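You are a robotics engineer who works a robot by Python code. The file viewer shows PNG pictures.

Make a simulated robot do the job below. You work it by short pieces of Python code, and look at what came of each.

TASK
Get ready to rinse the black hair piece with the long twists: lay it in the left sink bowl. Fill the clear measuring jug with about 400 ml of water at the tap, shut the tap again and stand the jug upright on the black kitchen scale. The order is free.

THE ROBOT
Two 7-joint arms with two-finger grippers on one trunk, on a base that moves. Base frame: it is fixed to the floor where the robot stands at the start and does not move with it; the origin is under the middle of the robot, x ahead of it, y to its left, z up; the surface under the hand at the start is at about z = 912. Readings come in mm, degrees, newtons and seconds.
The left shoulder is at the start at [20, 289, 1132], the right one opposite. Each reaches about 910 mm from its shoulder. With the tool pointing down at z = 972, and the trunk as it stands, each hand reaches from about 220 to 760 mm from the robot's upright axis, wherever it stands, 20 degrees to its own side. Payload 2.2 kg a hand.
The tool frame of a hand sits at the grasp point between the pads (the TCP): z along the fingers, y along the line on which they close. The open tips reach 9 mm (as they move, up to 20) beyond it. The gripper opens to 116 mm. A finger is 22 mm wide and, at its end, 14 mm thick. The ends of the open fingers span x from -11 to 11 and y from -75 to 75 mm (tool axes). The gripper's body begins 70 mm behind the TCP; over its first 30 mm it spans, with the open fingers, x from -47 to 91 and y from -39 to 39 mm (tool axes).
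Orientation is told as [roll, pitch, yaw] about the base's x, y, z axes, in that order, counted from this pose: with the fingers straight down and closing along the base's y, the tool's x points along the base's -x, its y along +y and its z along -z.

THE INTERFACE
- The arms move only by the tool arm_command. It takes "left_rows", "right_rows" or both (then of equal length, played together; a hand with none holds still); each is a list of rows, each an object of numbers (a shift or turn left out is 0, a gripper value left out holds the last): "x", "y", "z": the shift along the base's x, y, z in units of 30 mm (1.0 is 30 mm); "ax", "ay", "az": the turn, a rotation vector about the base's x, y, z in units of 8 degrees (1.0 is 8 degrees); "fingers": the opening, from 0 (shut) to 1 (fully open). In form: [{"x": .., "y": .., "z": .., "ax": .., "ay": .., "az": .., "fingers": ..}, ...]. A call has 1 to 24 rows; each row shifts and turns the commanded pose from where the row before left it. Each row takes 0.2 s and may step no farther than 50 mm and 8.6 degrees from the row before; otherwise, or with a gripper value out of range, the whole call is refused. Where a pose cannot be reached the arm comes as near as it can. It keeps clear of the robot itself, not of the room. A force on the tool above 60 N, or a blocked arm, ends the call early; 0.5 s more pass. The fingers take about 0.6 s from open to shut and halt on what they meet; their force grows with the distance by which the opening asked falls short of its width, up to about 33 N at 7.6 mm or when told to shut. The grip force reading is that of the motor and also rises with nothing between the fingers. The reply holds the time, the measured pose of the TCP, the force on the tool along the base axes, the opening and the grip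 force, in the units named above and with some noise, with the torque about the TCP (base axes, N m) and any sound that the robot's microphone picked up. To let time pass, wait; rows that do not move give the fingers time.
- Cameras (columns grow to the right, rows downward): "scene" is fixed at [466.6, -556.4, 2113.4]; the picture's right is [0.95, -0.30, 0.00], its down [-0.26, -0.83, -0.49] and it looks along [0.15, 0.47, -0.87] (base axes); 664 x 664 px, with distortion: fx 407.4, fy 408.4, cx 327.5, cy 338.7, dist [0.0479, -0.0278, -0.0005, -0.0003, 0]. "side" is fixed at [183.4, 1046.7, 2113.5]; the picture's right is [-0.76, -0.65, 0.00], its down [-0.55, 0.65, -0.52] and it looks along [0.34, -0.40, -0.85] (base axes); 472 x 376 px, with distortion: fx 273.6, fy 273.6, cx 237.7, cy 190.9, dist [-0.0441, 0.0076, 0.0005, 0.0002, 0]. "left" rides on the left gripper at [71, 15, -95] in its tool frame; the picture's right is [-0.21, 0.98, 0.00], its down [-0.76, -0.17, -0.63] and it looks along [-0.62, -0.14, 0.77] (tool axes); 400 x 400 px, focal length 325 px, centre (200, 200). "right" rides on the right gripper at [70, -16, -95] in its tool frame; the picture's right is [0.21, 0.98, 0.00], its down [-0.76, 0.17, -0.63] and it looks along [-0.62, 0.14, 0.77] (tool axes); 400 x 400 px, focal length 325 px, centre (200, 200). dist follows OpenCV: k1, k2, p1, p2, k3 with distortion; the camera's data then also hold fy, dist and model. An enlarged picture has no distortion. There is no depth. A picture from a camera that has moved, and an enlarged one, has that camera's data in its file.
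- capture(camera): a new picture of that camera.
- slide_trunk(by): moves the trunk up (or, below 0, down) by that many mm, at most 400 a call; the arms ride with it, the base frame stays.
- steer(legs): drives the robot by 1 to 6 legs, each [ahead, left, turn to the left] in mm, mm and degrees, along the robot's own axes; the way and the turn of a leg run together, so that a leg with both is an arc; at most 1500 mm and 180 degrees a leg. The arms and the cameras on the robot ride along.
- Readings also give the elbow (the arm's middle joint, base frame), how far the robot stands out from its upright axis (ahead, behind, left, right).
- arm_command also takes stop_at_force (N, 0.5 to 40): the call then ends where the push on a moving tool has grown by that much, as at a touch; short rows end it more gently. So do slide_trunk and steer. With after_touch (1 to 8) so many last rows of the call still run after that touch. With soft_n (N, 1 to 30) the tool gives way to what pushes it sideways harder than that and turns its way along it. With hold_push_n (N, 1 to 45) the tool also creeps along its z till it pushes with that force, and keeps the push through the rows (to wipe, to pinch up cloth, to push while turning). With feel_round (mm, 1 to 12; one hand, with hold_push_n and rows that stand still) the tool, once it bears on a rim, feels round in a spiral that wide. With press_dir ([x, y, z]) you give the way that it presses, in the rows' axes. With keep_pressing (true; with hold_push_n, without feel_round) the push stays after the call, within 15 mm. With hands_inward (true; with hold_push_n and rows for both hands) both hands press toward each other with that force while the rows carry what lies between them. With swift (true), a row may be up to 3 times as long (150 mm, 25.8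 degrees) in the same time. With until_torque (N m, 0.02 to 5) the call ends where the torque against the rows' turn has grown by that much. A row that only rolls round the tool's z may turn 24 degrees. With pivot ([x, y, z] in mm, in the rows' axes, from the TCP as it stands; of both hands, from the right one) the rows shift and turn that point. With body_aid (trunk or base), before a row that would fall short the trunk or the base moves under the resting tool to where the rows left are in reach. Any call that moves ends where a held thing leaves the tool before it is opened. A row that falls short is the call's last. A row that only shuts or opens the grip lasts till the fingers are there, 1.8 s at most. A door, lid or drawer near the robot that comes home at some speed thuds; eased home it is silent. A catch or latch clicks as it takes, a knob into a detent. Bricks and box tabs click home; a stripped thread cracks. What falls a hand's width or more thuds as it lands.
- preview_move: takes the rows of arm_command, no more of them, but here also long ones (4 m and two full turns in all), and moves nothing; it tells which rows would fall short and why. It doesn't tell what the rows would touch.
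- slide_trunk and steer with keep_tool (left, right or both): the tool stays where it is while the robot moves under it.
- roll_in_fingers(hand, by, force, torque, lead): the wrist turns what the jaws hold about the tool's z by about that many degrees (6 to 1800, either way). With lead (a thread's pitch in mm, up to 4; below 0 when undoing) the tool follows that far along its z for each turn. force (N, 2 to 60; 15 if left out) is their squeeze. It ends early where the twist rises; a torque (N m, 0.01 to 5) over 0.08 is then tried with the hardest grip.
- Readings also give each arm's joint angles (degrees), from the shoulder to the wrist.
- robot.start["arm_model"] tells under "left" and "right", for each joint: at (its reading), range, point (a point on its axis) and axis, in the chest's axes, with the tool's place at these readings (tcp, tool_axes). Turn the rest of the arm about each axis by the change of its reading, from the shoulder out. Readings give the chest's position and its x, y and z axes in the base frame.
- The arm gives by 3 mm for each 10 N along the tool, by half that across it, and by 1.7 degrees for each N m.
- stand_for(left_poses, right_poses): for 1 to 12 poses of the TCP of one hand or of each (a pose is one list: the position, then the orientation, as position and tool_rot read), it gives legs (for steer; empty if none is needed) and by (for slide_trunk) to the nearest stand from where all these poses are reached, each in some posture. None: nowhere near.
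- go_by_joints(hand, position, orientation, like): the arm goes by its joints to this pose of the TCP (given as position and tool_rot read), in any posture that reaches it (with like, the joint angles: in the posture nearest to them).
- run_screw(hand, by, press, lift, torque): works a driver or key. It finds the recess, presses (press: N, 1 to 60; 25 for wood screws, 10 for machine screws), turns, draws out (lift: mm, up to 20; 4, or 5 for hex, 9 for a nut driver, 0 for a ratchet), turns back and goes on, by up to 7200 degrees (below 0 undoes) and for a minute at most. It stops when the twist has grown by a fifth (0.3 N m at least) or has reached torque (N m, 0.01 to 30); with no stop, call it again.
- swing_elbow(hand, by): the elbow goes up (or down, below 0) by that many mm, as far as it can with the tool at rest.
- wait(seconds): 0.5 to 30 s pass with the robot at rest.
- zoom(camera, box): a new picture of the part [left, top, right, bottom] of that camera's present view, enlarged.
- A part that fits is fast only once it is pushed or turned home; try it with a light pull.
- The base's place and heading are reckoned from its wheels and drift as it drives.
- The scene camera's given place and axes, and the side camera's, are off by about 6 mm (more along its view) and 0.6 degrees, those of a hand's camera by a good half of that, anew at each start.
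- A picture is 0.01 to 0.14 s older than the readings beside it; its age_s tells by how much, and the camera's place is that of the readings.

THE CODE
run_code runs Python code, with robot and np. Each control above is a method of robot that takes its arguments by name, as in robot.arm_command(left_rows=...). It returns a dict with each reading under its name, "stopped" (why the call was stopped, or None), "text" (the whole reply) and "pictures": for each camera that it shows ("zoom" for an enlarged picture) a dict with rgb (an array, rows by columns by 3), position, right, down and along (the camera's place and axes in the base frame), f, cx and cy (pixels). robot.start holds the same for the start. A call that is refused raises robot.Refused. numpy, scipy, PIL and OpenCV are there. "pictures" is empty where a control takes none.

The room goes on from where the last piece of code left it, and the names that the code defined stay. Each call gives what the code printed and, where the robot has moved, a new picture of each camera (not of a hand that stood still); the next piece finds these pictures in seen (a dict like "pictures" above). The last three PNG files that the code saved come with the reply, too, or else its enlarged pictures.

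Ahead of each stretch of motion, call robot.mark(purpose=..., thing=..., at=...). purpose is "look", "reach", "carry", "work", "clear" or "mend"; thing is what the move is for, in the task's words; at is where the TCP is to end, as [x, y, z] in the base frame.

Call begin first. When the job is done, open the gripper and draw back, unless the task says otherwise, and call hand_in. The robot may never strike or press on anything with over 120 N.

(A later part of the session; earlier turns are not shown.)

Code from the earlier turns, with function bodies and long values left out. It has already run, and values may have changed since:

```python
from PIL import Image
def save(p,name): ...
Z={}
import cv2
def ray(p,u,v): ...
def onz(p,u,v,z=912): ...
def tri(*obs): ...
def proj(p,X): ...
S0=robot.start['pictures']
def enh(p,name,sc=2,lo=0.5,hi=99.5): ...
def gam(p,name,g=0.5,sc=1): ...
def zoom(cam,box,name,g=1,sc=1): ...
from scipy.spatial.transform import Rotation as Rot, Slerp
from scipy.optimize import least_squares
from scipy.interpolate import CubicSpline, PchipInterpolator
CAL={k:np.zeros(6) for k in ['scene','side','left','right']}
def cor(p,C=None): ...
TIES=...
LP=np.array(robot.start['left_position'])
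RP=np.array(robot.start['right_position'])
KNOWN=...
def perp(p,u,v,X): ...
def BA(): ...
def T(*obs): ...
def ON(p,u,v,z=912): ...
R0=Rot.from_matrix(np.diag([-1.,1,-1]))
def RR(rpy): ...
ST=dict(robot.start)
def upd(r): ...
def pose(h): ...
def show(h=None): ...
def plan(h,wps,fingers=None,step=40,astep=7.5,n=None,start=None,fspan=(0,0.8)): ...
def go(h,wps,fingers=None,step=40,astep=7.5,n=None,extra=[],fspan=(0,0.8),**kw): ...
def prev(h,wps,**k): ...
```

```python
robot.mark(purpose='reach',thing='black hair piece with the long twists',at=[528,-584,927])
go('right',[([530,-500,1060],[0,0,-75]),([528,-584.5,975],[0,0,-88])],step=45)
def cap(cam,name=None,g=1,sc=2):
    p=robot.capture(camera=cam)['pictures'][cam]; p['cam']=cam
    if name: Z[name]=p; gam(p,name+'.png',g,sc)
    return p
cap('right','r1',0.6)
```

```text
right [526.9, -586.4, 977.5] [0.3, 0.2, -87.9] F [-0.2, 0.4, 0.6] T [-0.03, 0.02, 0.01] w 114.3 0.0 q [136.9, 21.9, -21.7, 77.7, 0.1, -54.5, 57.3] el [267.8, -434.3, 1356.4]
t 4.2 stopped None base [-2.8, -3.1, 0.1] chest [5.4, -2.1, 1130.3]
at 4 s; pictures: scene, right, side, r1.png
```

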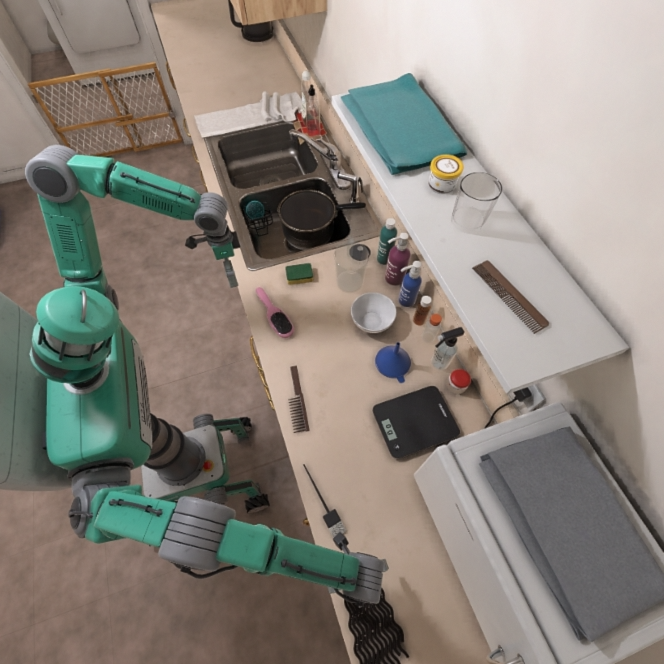

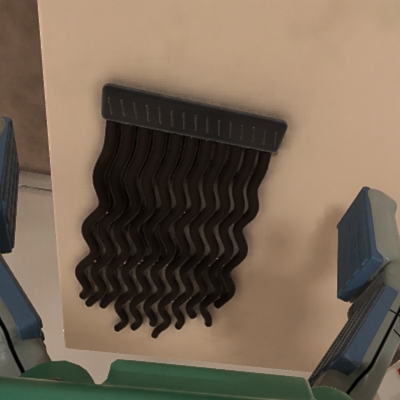

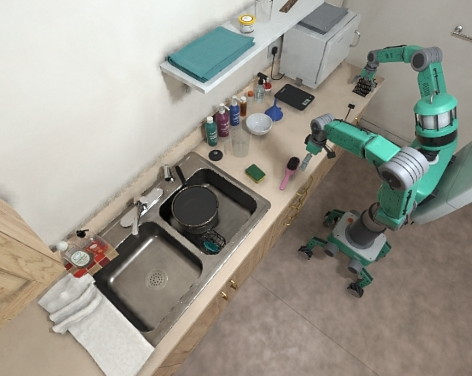

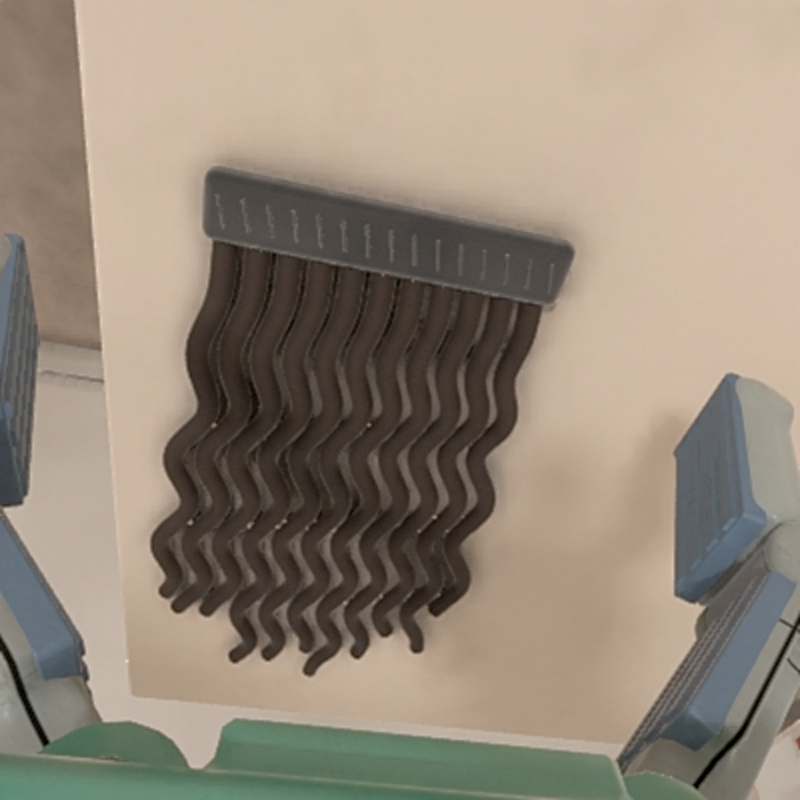

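```python
for a,b in zip([(127,258),(453,125),(476,197),(148,331)],[(205,170),(577,243),(553,307),(203,237)]):
    print(T((Z['band'],*a),(Z['r1'],b[0]/2,b[1]/2)),ON(Z['r1'],b[0]/2,b[1]/2,925))
print(ON(Z['r1'],155,336,917))
```

```text
(array([ 481.3, -576.7,  932.2]), [0.9, 0.9]) [ 479.1 -579.4  925. ]
(array([ 572.9, -576.2,  916.9]), [3.0, 3.0]) [ 567.2 -574.8  925. ]
(array([ 572.4, -593.2,  921.7]), [2.7, 2.7]) [ 568.7 -592.9  925. ]
(array([ 481.4, -594. ,  929. ]), [0.9, 0.9]) [ 479.8 -595.8  925. ]
[ 540.6 -807.4  917. ]
at 4 s; pictures: none, as the robot has not moved
```

```python
robot.mark(purpose='reach',thing='black hair piece with the long twists',at=[526,-585,928.5])
go('right',[([526,-585,928.5],[0,0,-88])],step=20)
if ST['stopped'] is None and ST['right_position'][2]<930.6 and abs(ST['right_ft_force'][2])<5:
    upd(robot.arm_command(right_rows=[dict(fingers=0.68)])); show('right')
cap('right','r2',0.6);
```

```text
right [528.2, -584.0, 927.5] [-0.4, -0.4, -88.2] F [-0.1, 0.8, 0.8] T [-0.03, 0.02, -0.01] w 114.3 0.1 q [132.0, 22.7, -20.4, 78.4, 0.9, -49.6, 57.4] el [285.6, -438.2, 1329.7]
t 5.7 stopped None base [-2.8, -3.1, 0.1] chest [5.7, -2.1, 1130.3]
right [526.4, -583.1, 928.6] [0.1, -0.2, -88.2] F [1.6, 1.0, 4.5] T [0.03, -0.19, -0.03] w 83.7 20.5 q [132.2, 22.8, -20.4, 78.5, 0.9, -49.5, 57.3] el [287.0, -440.4, 1331.6]
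t 6.5 stopped None base [-2.8, -3.1, 0.1] chest [5.6, -1.7, 1130.3]
at 6 s; pictures: scene, right, side, r2.png
```

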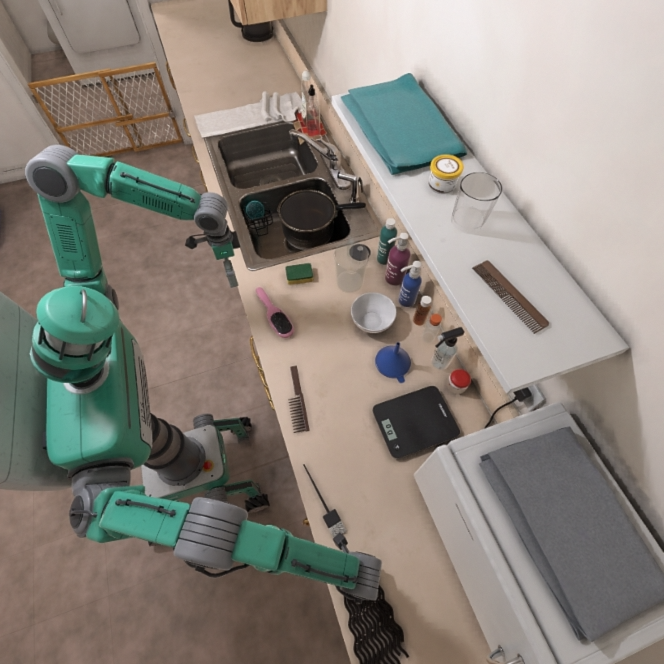

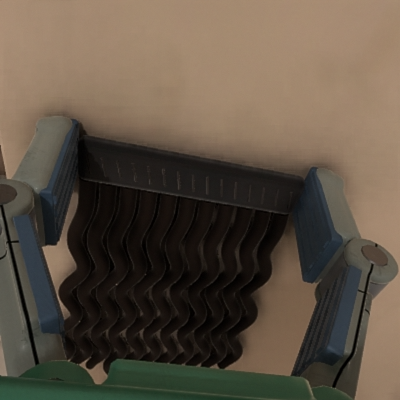

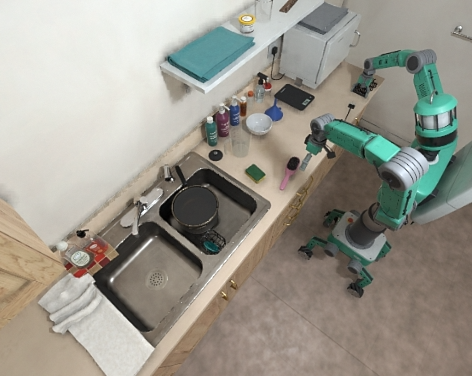

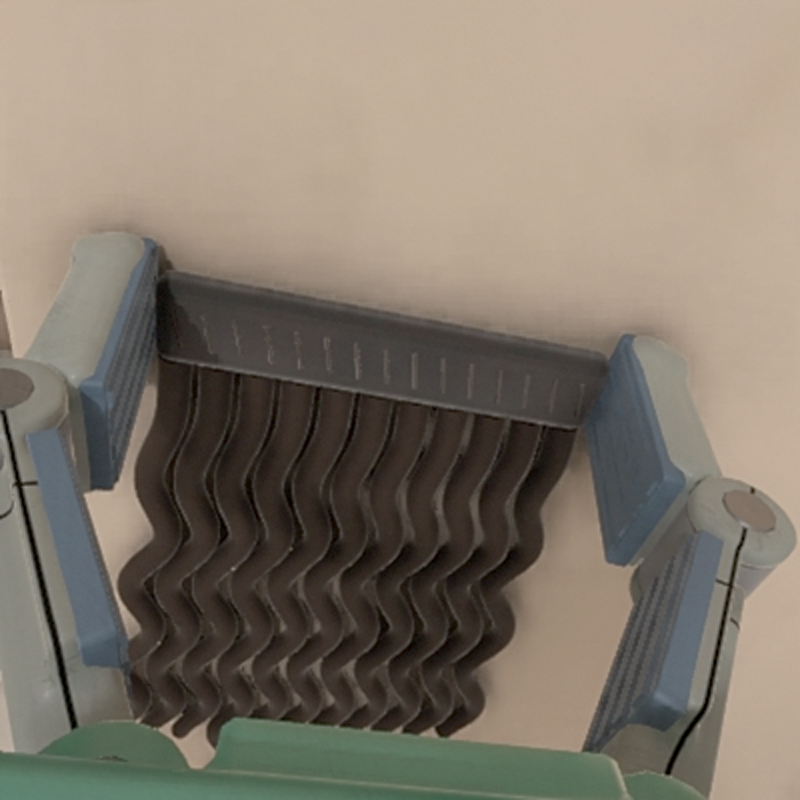

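```python
robot.mark(purpose='carry',thing='black hair piece with the long twists',at=[515,-570,1190])
rows=plan('right',[([526,-587,1080],None),([515,-570,1190],None)],step=30)
rows[0]['fingers']=0.63
upd(robot.arm_command(right_rows=rows)); show('right')
zoom('side',[335,35,415,115],'s3',0.7,2);
```

```text
right [515.0, -571.8, 1188.7] [-0.3, -0.4, -88.2] F [-0.7, -0.1, -0.5] T [0.03, -0.01, 0.0] w 82.4 29.1 q [150.1, 16.4, -24.7, 64.7, -1.2, -81.4, 59.1] el [217.5, -404.4, 1417.9]
t 9.0 stopped None base [-2.8, -3.1, 0.1] chest [2.4, -1.1, 1132.3]
at 9 s; pictures: scene, right, side, s3.png
```

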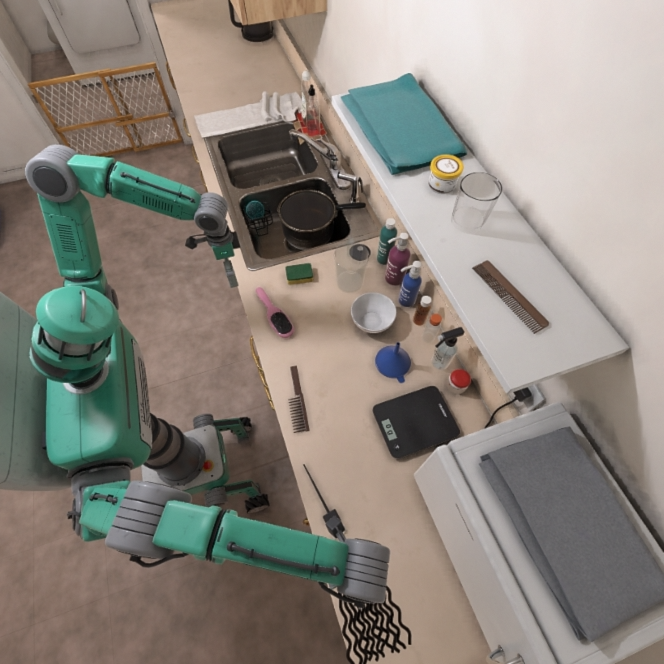

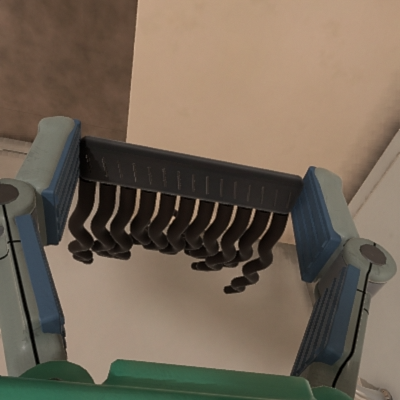

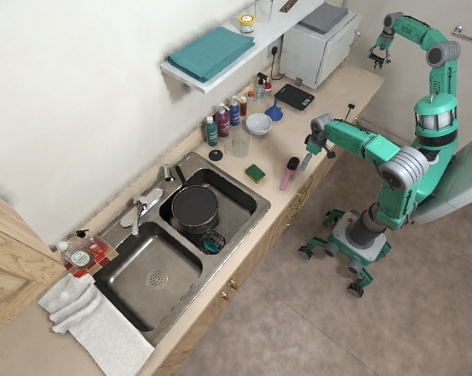

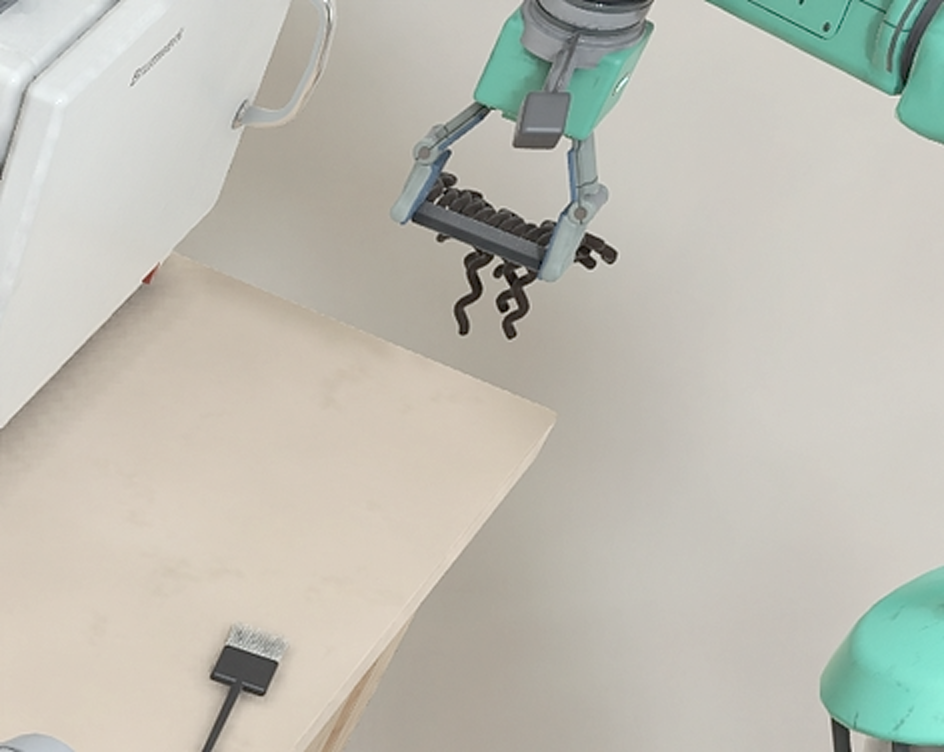

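```python
RJ=[0,-55,-18.3]
G=np.array([839.5,380.5,995]); tz=RR(RJ).as_matrix()[:,2]
robot.mark(purpose='reach',thing='clear measuring jug',at=G.tolist())
go('left',[(G-190*tz+[0,-10,0],[0,-50,-16]),(G-65*tz,RJ)],fingers=0.3,step=45)
cap('left','l1',0.8)
zoom('side',[215,110,275,170],'s4',1,2);
zoom('scene',[302,212,392,302],'c4');
```

```text
left [787.0, 399.1, 1034.3] [0.2, -55.1, -18.5] F [-0.4, 0.1, 0.4] T [0.0, -0.02, -0.02] w 33.7 0.1 q [117.5, 37.1, 37.9, 65.3, -35.0, -16.6, -22.1] el [298.8, 490.8, 1249.5]
t 13.0 stopped None base [-2.8, -3.1, 0.1] chest [5.0, -0.5, 1129.1]
at 13 s; pictures: scene, left, side, l1.png, s4.png, c4.png
```

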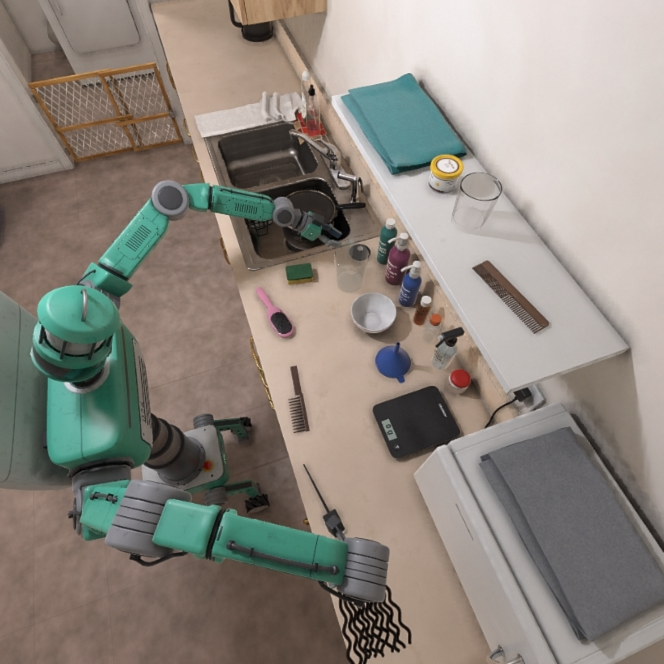

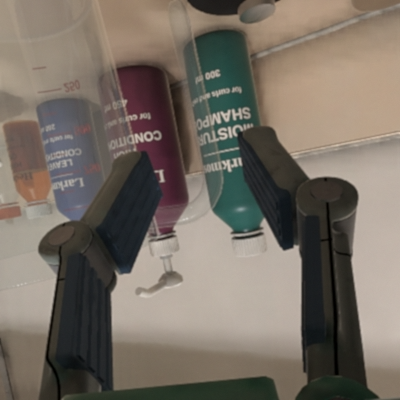

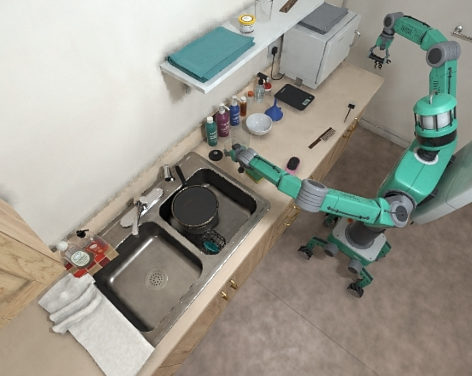

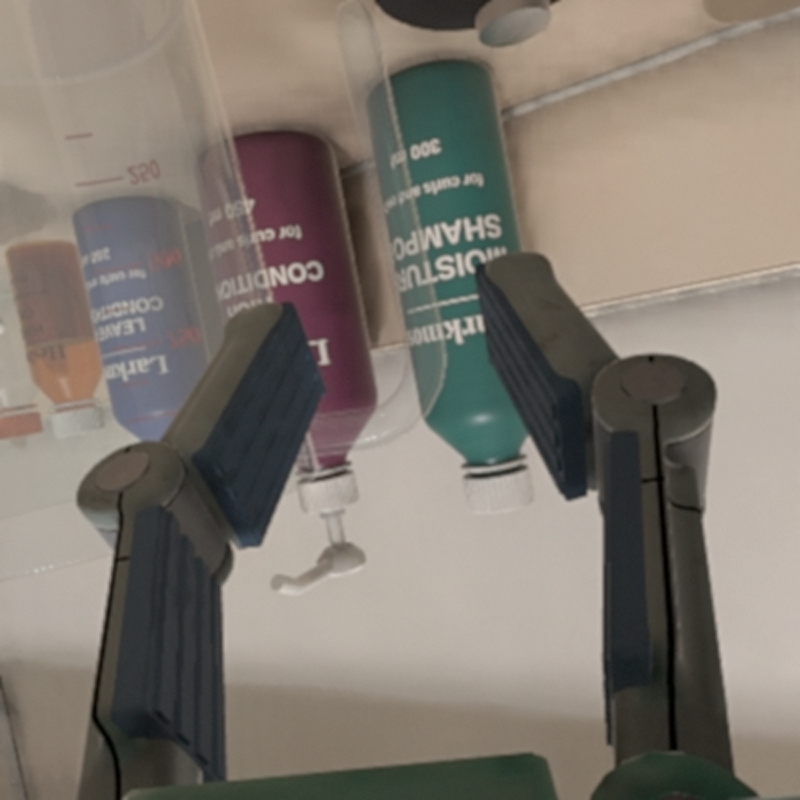

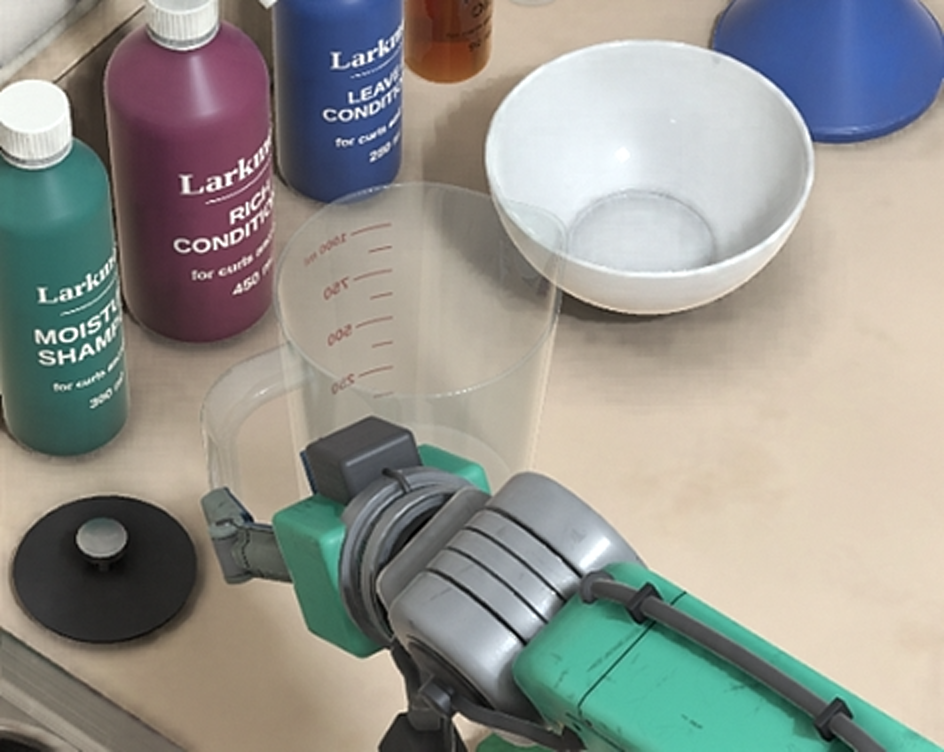

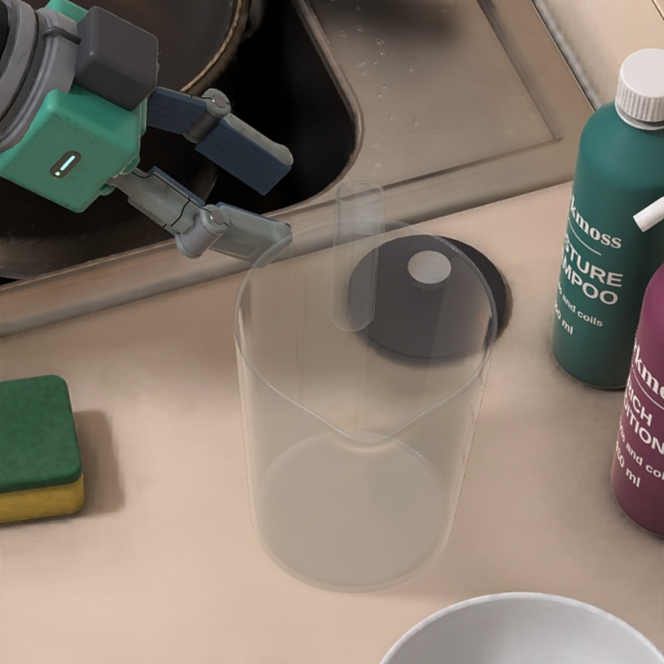

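```python
p0,r0=pose('left')
n=np.array([np.cos(np.radians(-18.3)),np.sin(np.radians(-18.3)),0]); ry=np.array([-n[1],n[0],0])
def onplane(p,u,v,X0,n):
    o,d=ray(cor(p),u,v); return o+d*((X0-o)@n)/(d@n)
for uv in [(355,5),(362,40),(395,200),(425,350),(412,415),(350,432),(196,10),(232,130),(272,290)]:
    X=onplane(Z['l1'],uv[0]/2,uv[1]/2,G,n); print(uv,X,'radial',round((X-G)@ry,1))
print(T((Z['l1'],355/2,5/2),(Z['jug'],313,286),(Z['s_jug2'],132,334)))
print(T((Z['l1'],513/2,22/2),(Z['jug'],398,216),(Z['s_jug2'],51,321)))
for s in(-1,1): print(proj(cor(Z['l1']),p0+r0.apply([11,s*16.9,20]))*2, proj(cor(Z['c4']),p0+r0.apply([11,s*16.9,20])))
FB=[]
for i in range(3):
    r=upd(robot.wait(seconds=0.7)); FB.append(r['left_ft_force']+r['left_ft_torque']); print(r['clock'],r['left_ft_force'],r['left_ft_torque'])
print(r['text'])
```

```text
(355, 5) [838.7 378.  943.4] radial -2.7
(362, 40) [838.7 378.2 952.1] radial -2.4
(395, 200) [839.1 379.3 992.7] radial -1.2
(425, 350) [ 839.4  380.2 1031.8] radial -0.3
(412, 415) [ 837.4  374.2 1047.9] radial -6.6
(350, 432) [ 832.   357.9 1049.7] radial -23.8
(196, 10) [825.8 339.  934.6] radial -43.7
(232, 130) [826.9 342.3 966.2] radial -40.2
(272, 290) [ 827.7  344.8 1009. ] radial -37.6
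(array([838.3, 378.8, 943.6]), [0.6, 1.4, 1.3])
(array([890.4, 407.2, 940.5]), [2.4, 1.7, 1.2])
[308.9 273.7] [262.4 253.3]
[484.1 238.9] [262.7 200.2]
13.7 [-0.2, -0.1, 0.6] [-0.03, -0.01, -0.01]
14.4 [-0.5, 0.2, 1.1] [0.03, 0.01, 0.03]
15.1 [0.1, 0.3, -0.2] [0.0, 0.0, -0.02]
clock: 15.1
left_position: [787.1, 399.0, 1033.8]
left_tool_rot: [0.1, -55.0, -18.5]
left_ft_force: [0.1, 0.3, -0.2]
left_mean force: [0.07, -0.16, -0.02]
left_ft_torque: [0.0, 0.0, -0.02]
left_grip_width: 33.7
left_gripper_force: 0.1
left_joint angles: [117.5, 37.1, 37.9, 65.3, -35.0, -16.6, -22.2]
left_elbow: [298.7, 495.8, 1248.6]
right_position: [514.7, -569.4, 1189.2]
right_tool_rot: [-0.3, -0.5, -88.2]
right_ft_force: [-0.5, 0.1, -0.7]
right_mean force: [-0.39, -0.02, -0.53]
right_ft_torque: [0.05, 0.01, 0.0]
right_grip_width: 82.4
right_gripper_force: 29.2
right_joint angles: [150.4, 16.3, -24.7, 65.0, -1.3, -81.4, 59.0]
right_elbow: [217.4, -402.9, 1417.9]
trunk travel left (down, up): [-276.0, 214.0]
robot x, y, heading: [-2.8, -3.1, 0.1]
stands out: [820.0, 274.0, 574.0, 621.0]
chest position: [5.2, -0.5, 1129.1]
chest axes: [[1.0, 0.0, -0.0048], [0.0, 1.0, 0.0001], [0.0048, -0.0001, 1.0]]
at 15 s; pictures: scene, side
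```

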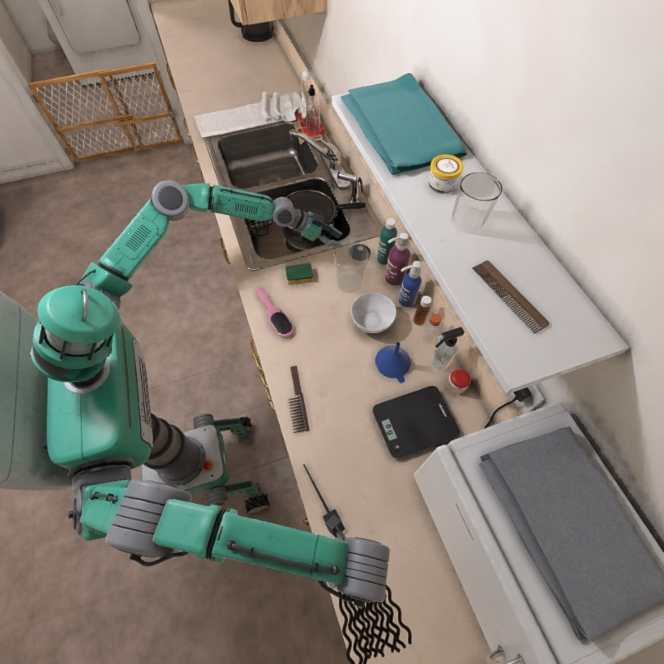

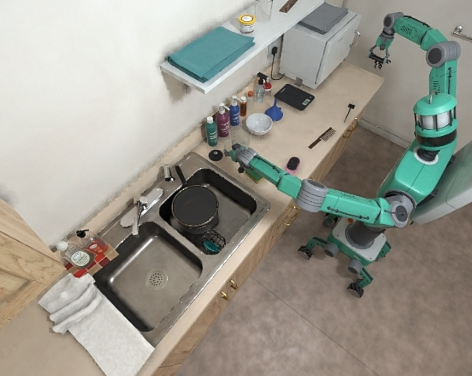

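```python
r=upd(robot.wait(seconds=1.5)); F0=r['left_mean force']; print(F0)
def rpy(R): return (R*R0.inv()).as_euler('xyz',degrees=True)
RG=Rot.from_rotvec(n*np.radians(-1.3))*RR(RJ); print(rpy(RG))
G2=np.array([839.0,379.2,996])+3*tz
robot.mark(purpose='reach',thing='clear measuring jug',at=G2.tolist())
go('left',[(G2,rpy(RG))],fingers=0.24,step=20,fspan=(0,0.3))
if ST['stopped'] is None and np.linalg.norm(ST['left_ft_force'])<3:
    upd(robot.arm_command(left_rows=[dict(fingers=0)])); show('left')
cap('left','l2',0.8)
zoom('scene',[302,212,392,302],'c5');
```

```text
[0.12, -0.01, 0.07]
[ -2.3 -55.  -16.4]
left [842.7, 377.7, 994.6] [-1.9, -54.9, -16.9] F [0.2, 0.7, 0.8] T [-0.03, 0.01, -0.02] w 26.3 0.0 q [102.5, 29.2, 49.8, 43.8, -30.4, -23.8, -30.9] el [345.4, 446.8, 1186.3]
t 18.2 stopped None base [-2.8, -3.1, 0.1] chest [5.5, -0.8, 1129.1]
left [842.7, 377.2, 994.6] [-2.8, -55.2, -16.3] F [-0.5, 0.5, 0.0] T [0.02, 0.02, 0.02] w 0.0 26.6 q [102.3, 29.5, 50.5, 44.0, -30.1, -23.5, -31.3] el [343.7, 445.9, 1178.5]
t 19.1 stopped None base [-2.8, -3.1, 0.1] chest [5.5, -0.8, 1129.1]
at 19 s; pictures: scene, left, side, l2.png, c5.png
```

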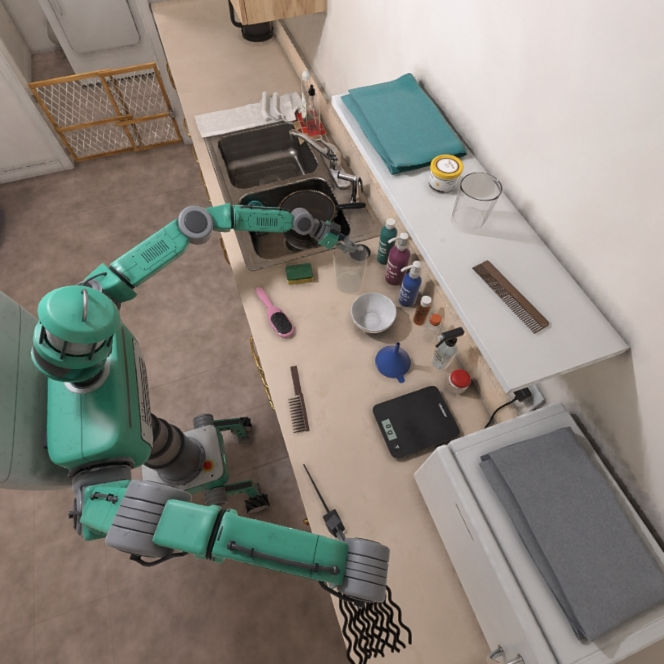

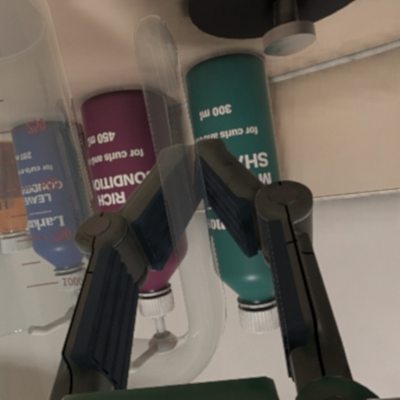

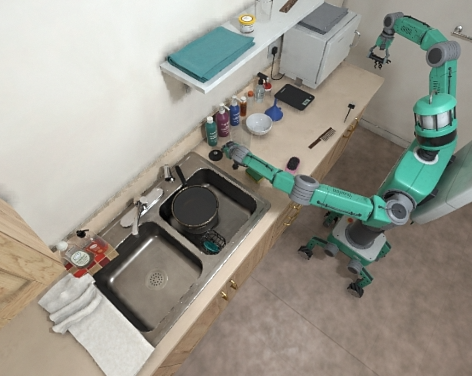

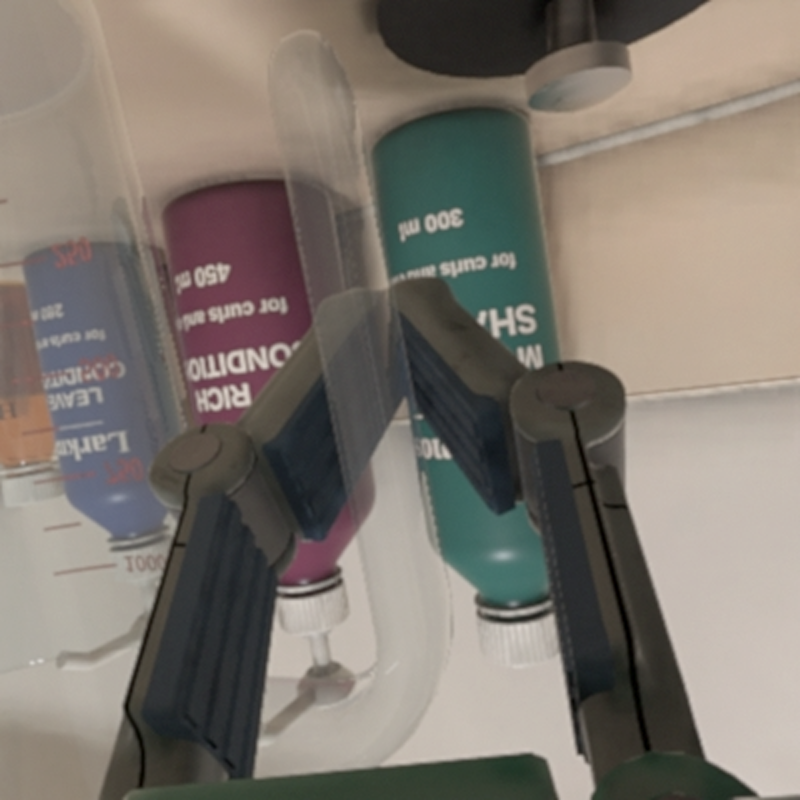

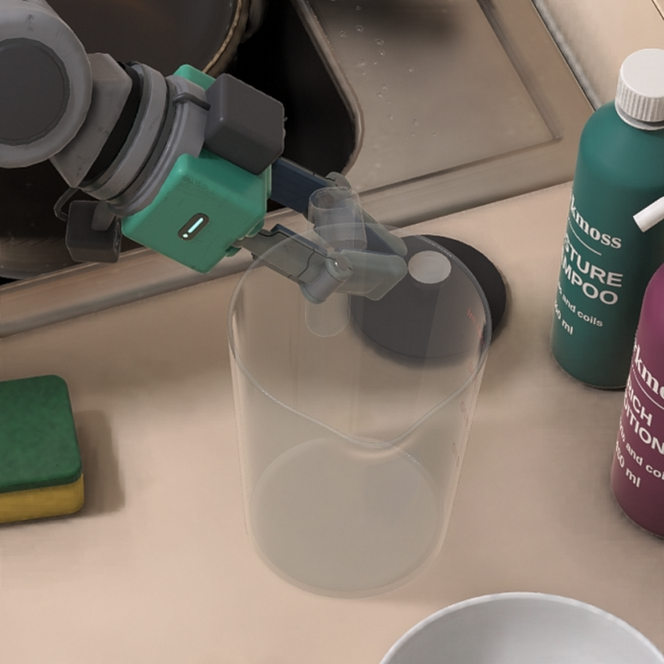

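```python
def tool_pt(p,u,v,x,P,R):
    o,d=ray(cor(p),u,v); o=R.inv().apply(o-P); d=R.inv().apply(d); return o+d*(x-o[0])/d[0]
P,R=pose('left')
print('closed')
for nm,(u,v,x) in dict(Ltip=(390,318,10),Lbase=(266,447,10),Lbasefar=(324,535,-10),Rtip=(397,313,10),Rbase=(476,398,10),Rbasefar=(497,512,-10),Lkn=(195,452,11),Rkn=(565,385,11),Rknout=(622,385,11),Lprox=(218,495,9),Lprox2=(182,730,9),Rprox=(538,442,9),Rprox2=(575,690,9)).items():
    print(nm,tool_pt(Z['l2'],u/2,v/2,x,P,R))
P1,R1=np.array([787.0,399.1,1034.3]),RR([0.2,-55.1,-18.5])
print('34')
for nm,(u,v,x) in dict(Ltip=(290,305,10),Ltipfar=(325,390,-10),Lbase=(203,465,10),Lbasefar=(258,545,-10),Rtip=(478,268,10),Rtipfar=(490,355,-10),Rbase=(553,385,10),Rbasefar=(566,497,-10),Lkn=(122,468,11),Rkn=(652,378,11)).items():
    print(nm,tool_pt(Z['l1'],u/2,v/2,x,P1,R1))
P1,R1=np.array([526.4,-583.1,928.6]),RR([0.1,-0.2,-88.2])
print('84')
for nm,(u,v,x) in dict(Ltip=(157,243,10),Lbase=(105,388,10),Rtip=(628,338,10),Rbase=(665,478,10),Rkn=(750,515,11)).items():
    print(nm,tool_pt(Z['r2'],u/2,v/2,x,P1,R1))
zoom('side',[215,115,265,165],'s5',1,2);
zoom('scene',[322,232,382,296],'c5b');
```

```text
closed
Ltip [10.   0.2  3.7]
Lbase [ 10.  -17.3 -24.4]
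Lbasefar [-10.  -14.7 -24.7]
Rtip [10.   1.4  4.9]
Rbase [ 10.   12.8 -21.3]
Rbasefar [-10.   12.9 -24.9]
Lkn [ 11.  -27.7 -24.2]
Rkn [ 11.   24.7 -22.8]
Rknout [ 11.   31.7 -24.7]
Lprox [  9.  -23.3 -31.5]
Lprox2 [  9.  -19.7 -62.7]
Rprox [  9.   19.7 -30.7]
Rprox2 [  9.   17.9 -62.6]
34
Ltip [ 10.  -19.8  11.1]
Ltipfar [-10.  -19.   10.6]
Lbase [ 10.  -26.6 -28.7]
Lbasefar [-10.  -26.4 -26.9]
Rtip [10.  14.8 11.3]
Rtipfar [-10.   14.5  12.7]
Rbase [ 10.   21.6 -24. ]
Rbasefar [-10.   21.8 -26. ]
Lkn [ 11.  -38.5 -27.8]
Rkn [ 11.   33.4 -27. ]
84
Ltip [ 10.  -45.3   9.6]
Lbase [ 10.  -40.6 -29.5]
Rtip [10.  41.7  8.5]
Rbase [ 10.   36.5 -29.1]
Rkn [ 11.   46.7 -34.9]
at 19 s; pictures: s5.png, c5b.png
```

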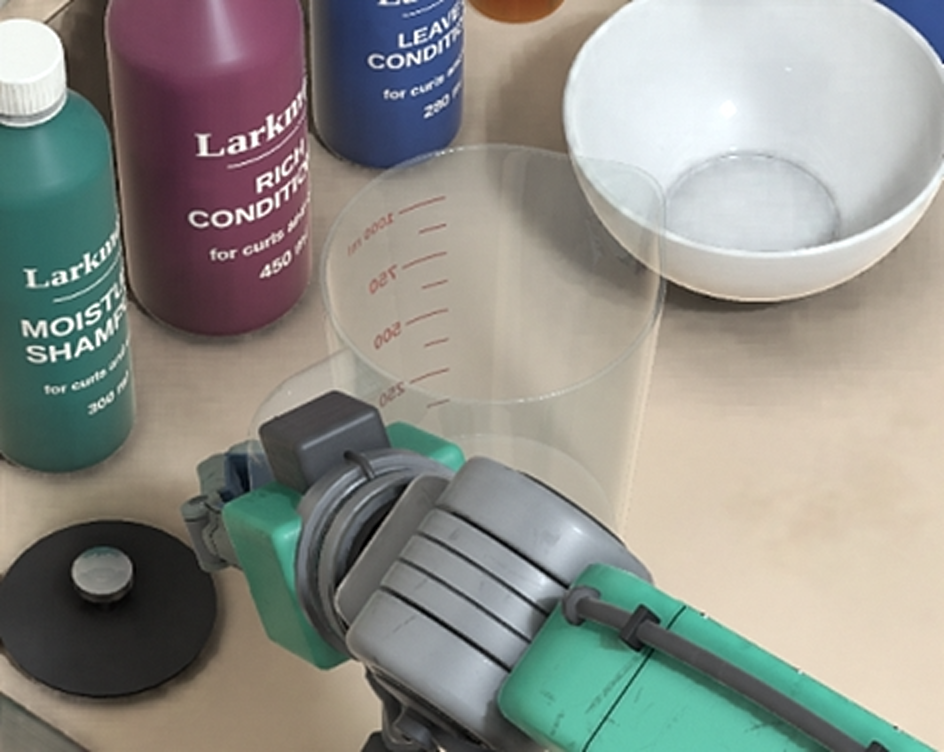

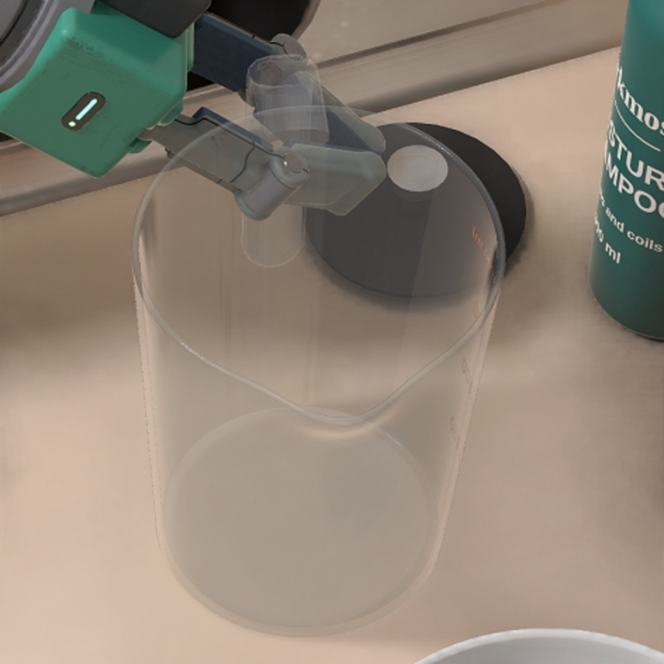

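```python
def fitcircle(obs,x0):
    def res(x): return [np.linalg.norm(ON(p,u,v,x[2])[:2]-x[:2])-x[3] for p,u,v in obs]
    s=least_squares(res,x0); return s.x,np.round(s.fun,1)
rimobs=[(Z['c5b'],*uv) for uv in [(133,255),(503,245),(318,108),(170,170),(430,130),(470,330),(160,325)]]+[(Z['s5'],u/2,v/2) for u,v in [(323,270),(490,401),(497,146),(380,366),(620,352),(380,180)]]
rim,e=fitcircle(rimobs,[808,288,1057,57]); print(rim,e)
botobs=[(Z['c5b'],*uv) for uv in [(300,636),(195,597),(405,597),(158,525)]]
print([ON(p,u,v,913) for p,u,v in botobs])
print('handle',ON(Z['c5b'],284,66,1045),'lip',ON(Z['c5b'],340,418,1060))
def rimR(az,tilt=27):
    a=np.radians(az); out=np.array([np.cos(a),np.sin(a),0]); t=np.radians(tilt)
    z=-out*np.sin(t)+np.array([0,0,-np.cos(t)]); x=np.array([out[1],-out[0],0]); y=np.cross(z,x)
    return Rot.from_matrix(np.array([x,y,z]).T),out
RM,out=rimR(168)
print(RM.as_matrix(),rpy(RM))
tipP=rim[:3]+out*(rim[3]-1.8)+[0,0,-30]; GR=tipP-11*RM.as_matrix()[:,2]; print(GR)
P,R=pose('left'); tz=R.as_matrix()[:,2]
wps=[(P-50*tz,rpy(R)),([765,385,1085],rpy(Slerp([0,1],Rot.concatenate([R,RM]))(0.35))),(GR+[0,0,55],rpy(RM))]
prev('left',wps,step=22,astep=8)
```

```text
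[ 806.7  289.2 1059.    58.5] [ 0.8  0.6 -0.1 -1.6  3.2 -0.3  1.6 -0.7  0.6 -0.4 -0.8 -1.1 -1.6]
[array([791.7, 244.1, 913. ]), array([762.5, 270.7, 913. ]), array([831.7, 248.8, 913. ]), array([759.8, 304. , 913. ])]
handle [ 825.8  377.4 1045. ] lip [ 790.3  220.8 1060. ]
[[ 0.2  0.9  0.4]
 [ 1.  -0.2 -0.1]
 [-0.   0.5 -0.9]] [  27.    0. -102.]
[ 746.4  302.1 1038.8]
16 every row is in reach
at 19 s; pictures: scene, side
```

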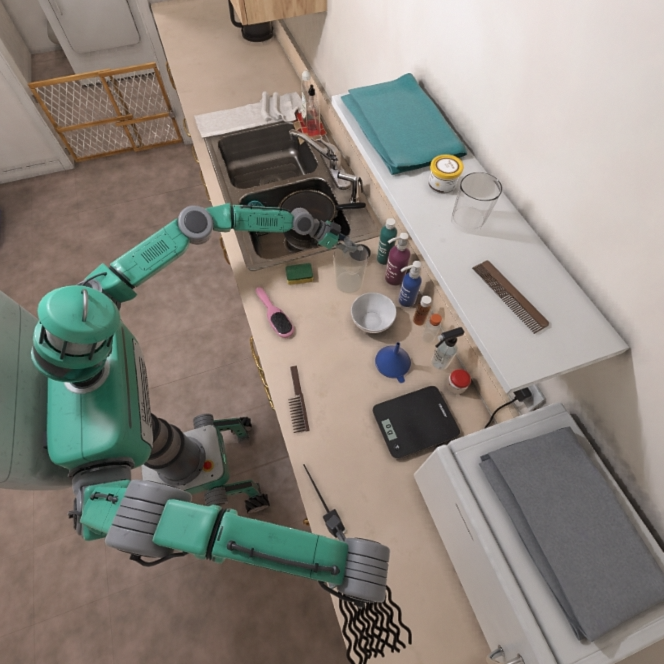

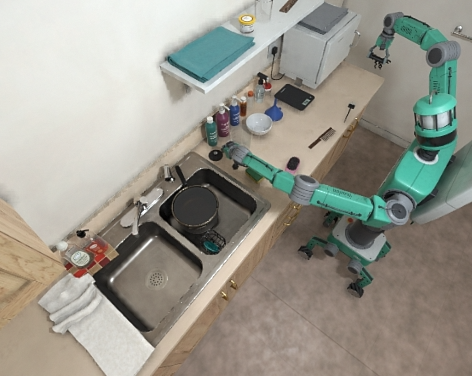

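```python
robot.mark(purpose='mend',thing='clear measuring jug',at=GR.tolist())
upd(robot.arm_command(left_rows=[dict(fingers=0.2)])); show('left')
assert ST['left_grip_width']>18
rows=plan('left',wps,step=22,astep=8)
rows[7]['fingers']=0.27
upd(robot.arm_command(left_rows=rows)); show('left')
cap('left','l3',0.8)
zoom('side',[205,105,275,175],'s6',1,2);
zoom('scene',[302,212,392,302],'c6');
```

```text
left [842.8, 377.5, 994.9] [-2.8, -55.2, -16.3] F [0.1, -0.4, -0.5] T [0.01, 0.0, -0.01] w 21.9 0.0 q [102.2, 29.5, 50.5, 43.8, -30.0, -23.7, -31.3] el [343.7, 445.9, 1178.5]
t 20.0 stopped None base [-2.8, -3.1, 0.1] chest [5.5, -0.8, 1129.1]
left [745.5, 302.4, 1094.0] [27.3, 0.1, -102.0] F [0.2, 0.2, 0.9] T [0.03, 0.0, -0.03] w 29.7 0.1 q [122.2, 23.6, 45.5, 57.3, -53.6, -56.6, -80.9] el [319.8, 414.5, 1297.9]
t 24.3 stopped None base [-2.8, -3.1, 0.1] chest [6.1, -0.2, 1131.5]
at 24 s; pictures: scene, left, side, l3.png, s6.png, c6.png
```

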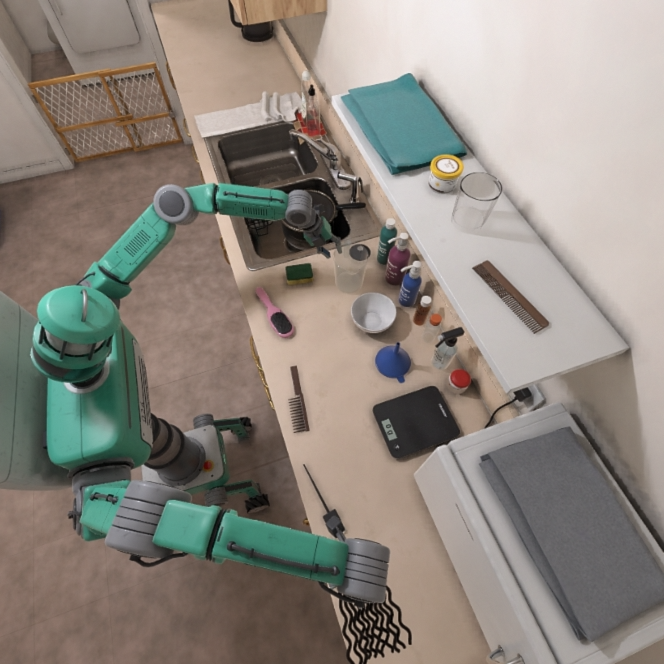

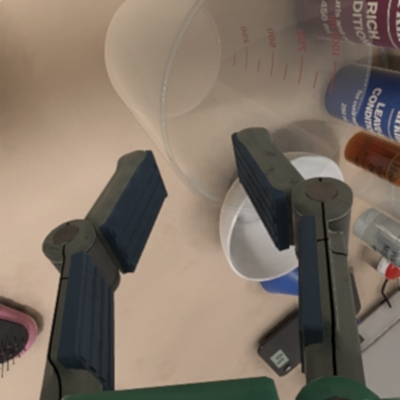

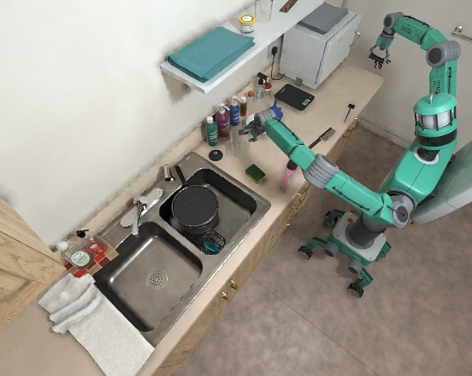

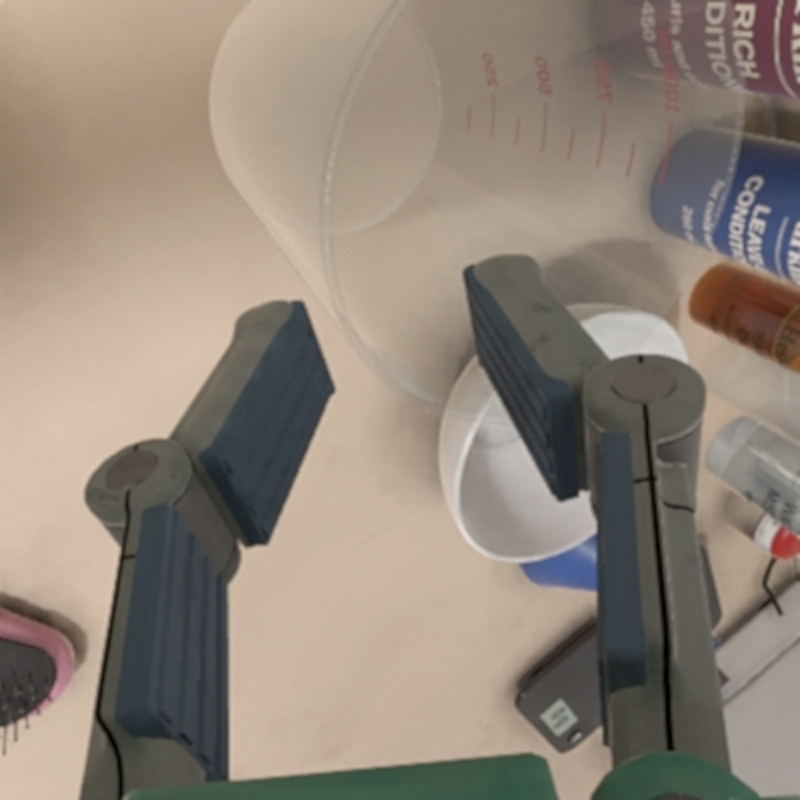

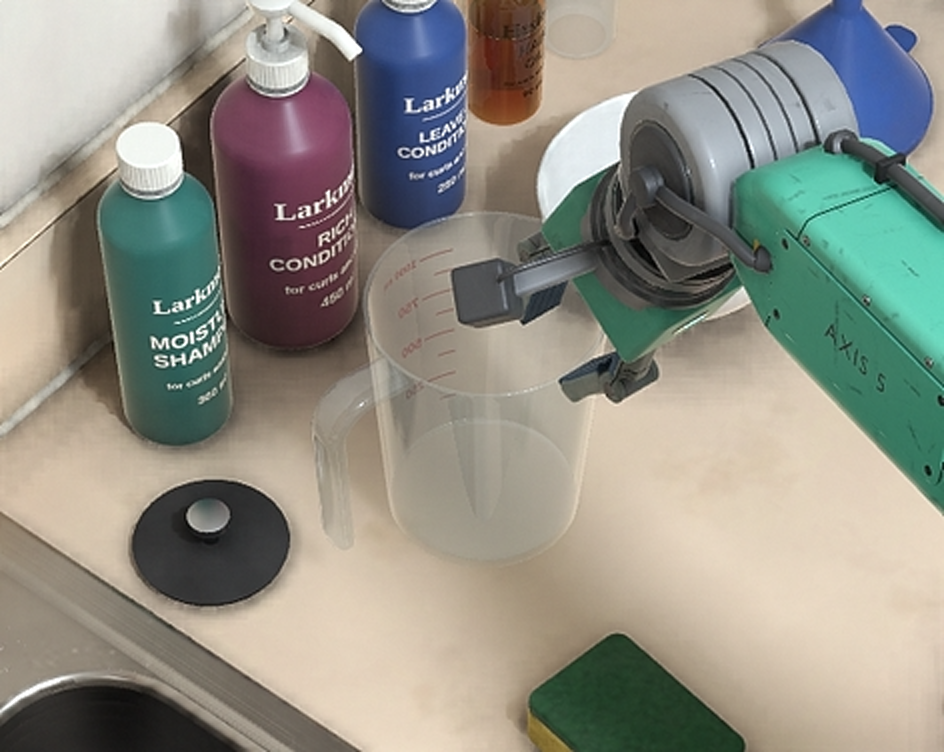

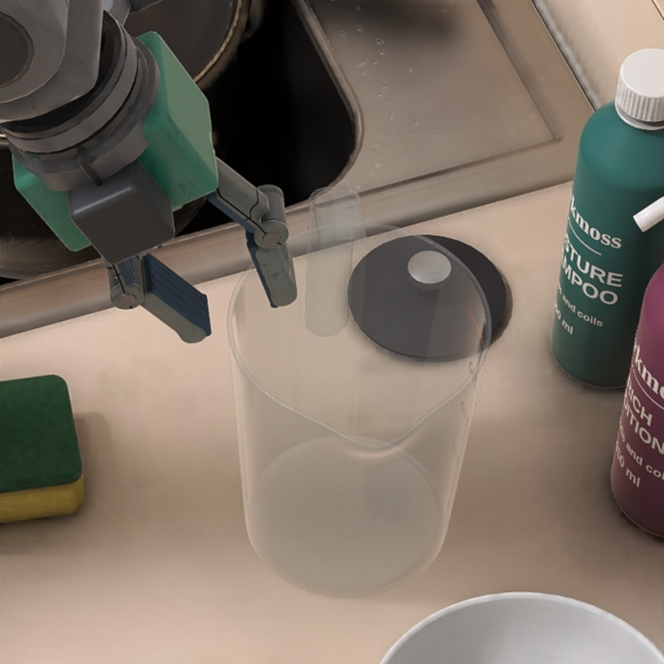

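```python
hobs=[(Z['l3'],u/2,v/2) for u,v in [(400,3),(358,85),(331,170),(327,240),(345,325),(400,388),(741,120),(736,190)]]
print([ (ON(p,u,v,1059)) for p,u,v in hobs])
print(fitcircle(rimobs+hobs*2,rim))
print(fitcircle(hobs,rim))
print(T((Z['l3'],669/2,155/2),(Z['s6'],437/2,255/2)), T((Z['l3'],544/2,127/2),(Z['s6'],440/2,334/2)),T((Z['l3'],493/2,114/2),(Z['s6'],441/2,374/2),(Z['l2'],0,283/2))[0])
```

```text
[array([ 783.5,  345.6, 1059. ]), array([ 770.1,  338. , 1059. ]), array([ 758.3,  327.7, 1059. ]), array([ 750.8,  316.3, 1059. ]), array([ 744.8,  297.4, 1059. ]), array([ 748.2,  273.5, 1059. ]), array([ 859.2,  279.1, 1059. ]), array([ 856.1,  260.4, 1059. ])]
(array([ 805.3,  289.6, 1058.1,   59.1]), array([-1.3,  1.6,  0.3, -2.9,  4.3, -0.1, -0.6, -0.4, -2. ,  1.1, -2.3, -3.6, -0.1,  0.7,  0.3,  1.1,  1.3,  1.7,  0.3, -3.1,  0.7,  0.7,  0.3,
        1.1,  1.3,  1.7,  0.3, -3.1,  0.7]))
(array([ 730.9,  374.7, 1180. ,    0. ]), array([ 0., -0., -0., -0., -0., -0., -0., -0.]))
(array([ 865.3,  257.5, 1025.2]), [0.4, 0.4]) (array([853.3, 267.4, 982.4]), [1.8, 1.8]) [847.3 271.2 959.2]
at 24 s; pictures: none, as the robot has not moved
```

```python
r=upd(robot.wait(seconds=1.2)); F0b=r['left_mean force']; print(F0b)
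GR=np.array([745.6,302.3,1037.5])
robot.mark(purpose='reach',thing='clear measuring jug',at=GR.tolist())
go('left',[(GR,rpy(RM))],step=20)
if ST['stopped'] is None and np.linalg.norm(ST['left_ft_force'])<3:
    upd(robot.arm_command(left_rows=[dict(fingers=0)])); show('left')
cap('left','l4',0.8)
zoom('scene',[302,212,392,302],'c7');
```

```text
[-0.18, 0.11, 0.14]
left [745.8, 302.8, 1036.7] [27.2, 0.1, -102.1] F [-0.6, -0.1, 0.3] T [0.01, 0.0, -0.02] w 29.7 0.1 q [118.9, 24.8, 44.6, 61.0, -56.4, -51.0, -78.4] el [321.5, 418.8, 1275.5]
t 26.7 stopped None base [-2.8, -3.1, 0.1] chest [5.5, -0.4, 1129.9]
left [745.6, 302.2, 1038.8] [26.8, 0.0, -102.1] F [-0.4, -0.6, 0.2] T [0.02, 0.1, -0.01] w 4.8 32.7 q [118.9, 24.6, 44.6, 60.8, -56.3, -51.4, -78.5] el [327.3, 420.9, 1277.2]
t 28.2 stopped None base [-2.8, -3.1, 0.1] chest [5.6, -0.4, 1129.9]
at 28 s; pictures: scene, left, side, l4.png, c7.png
```

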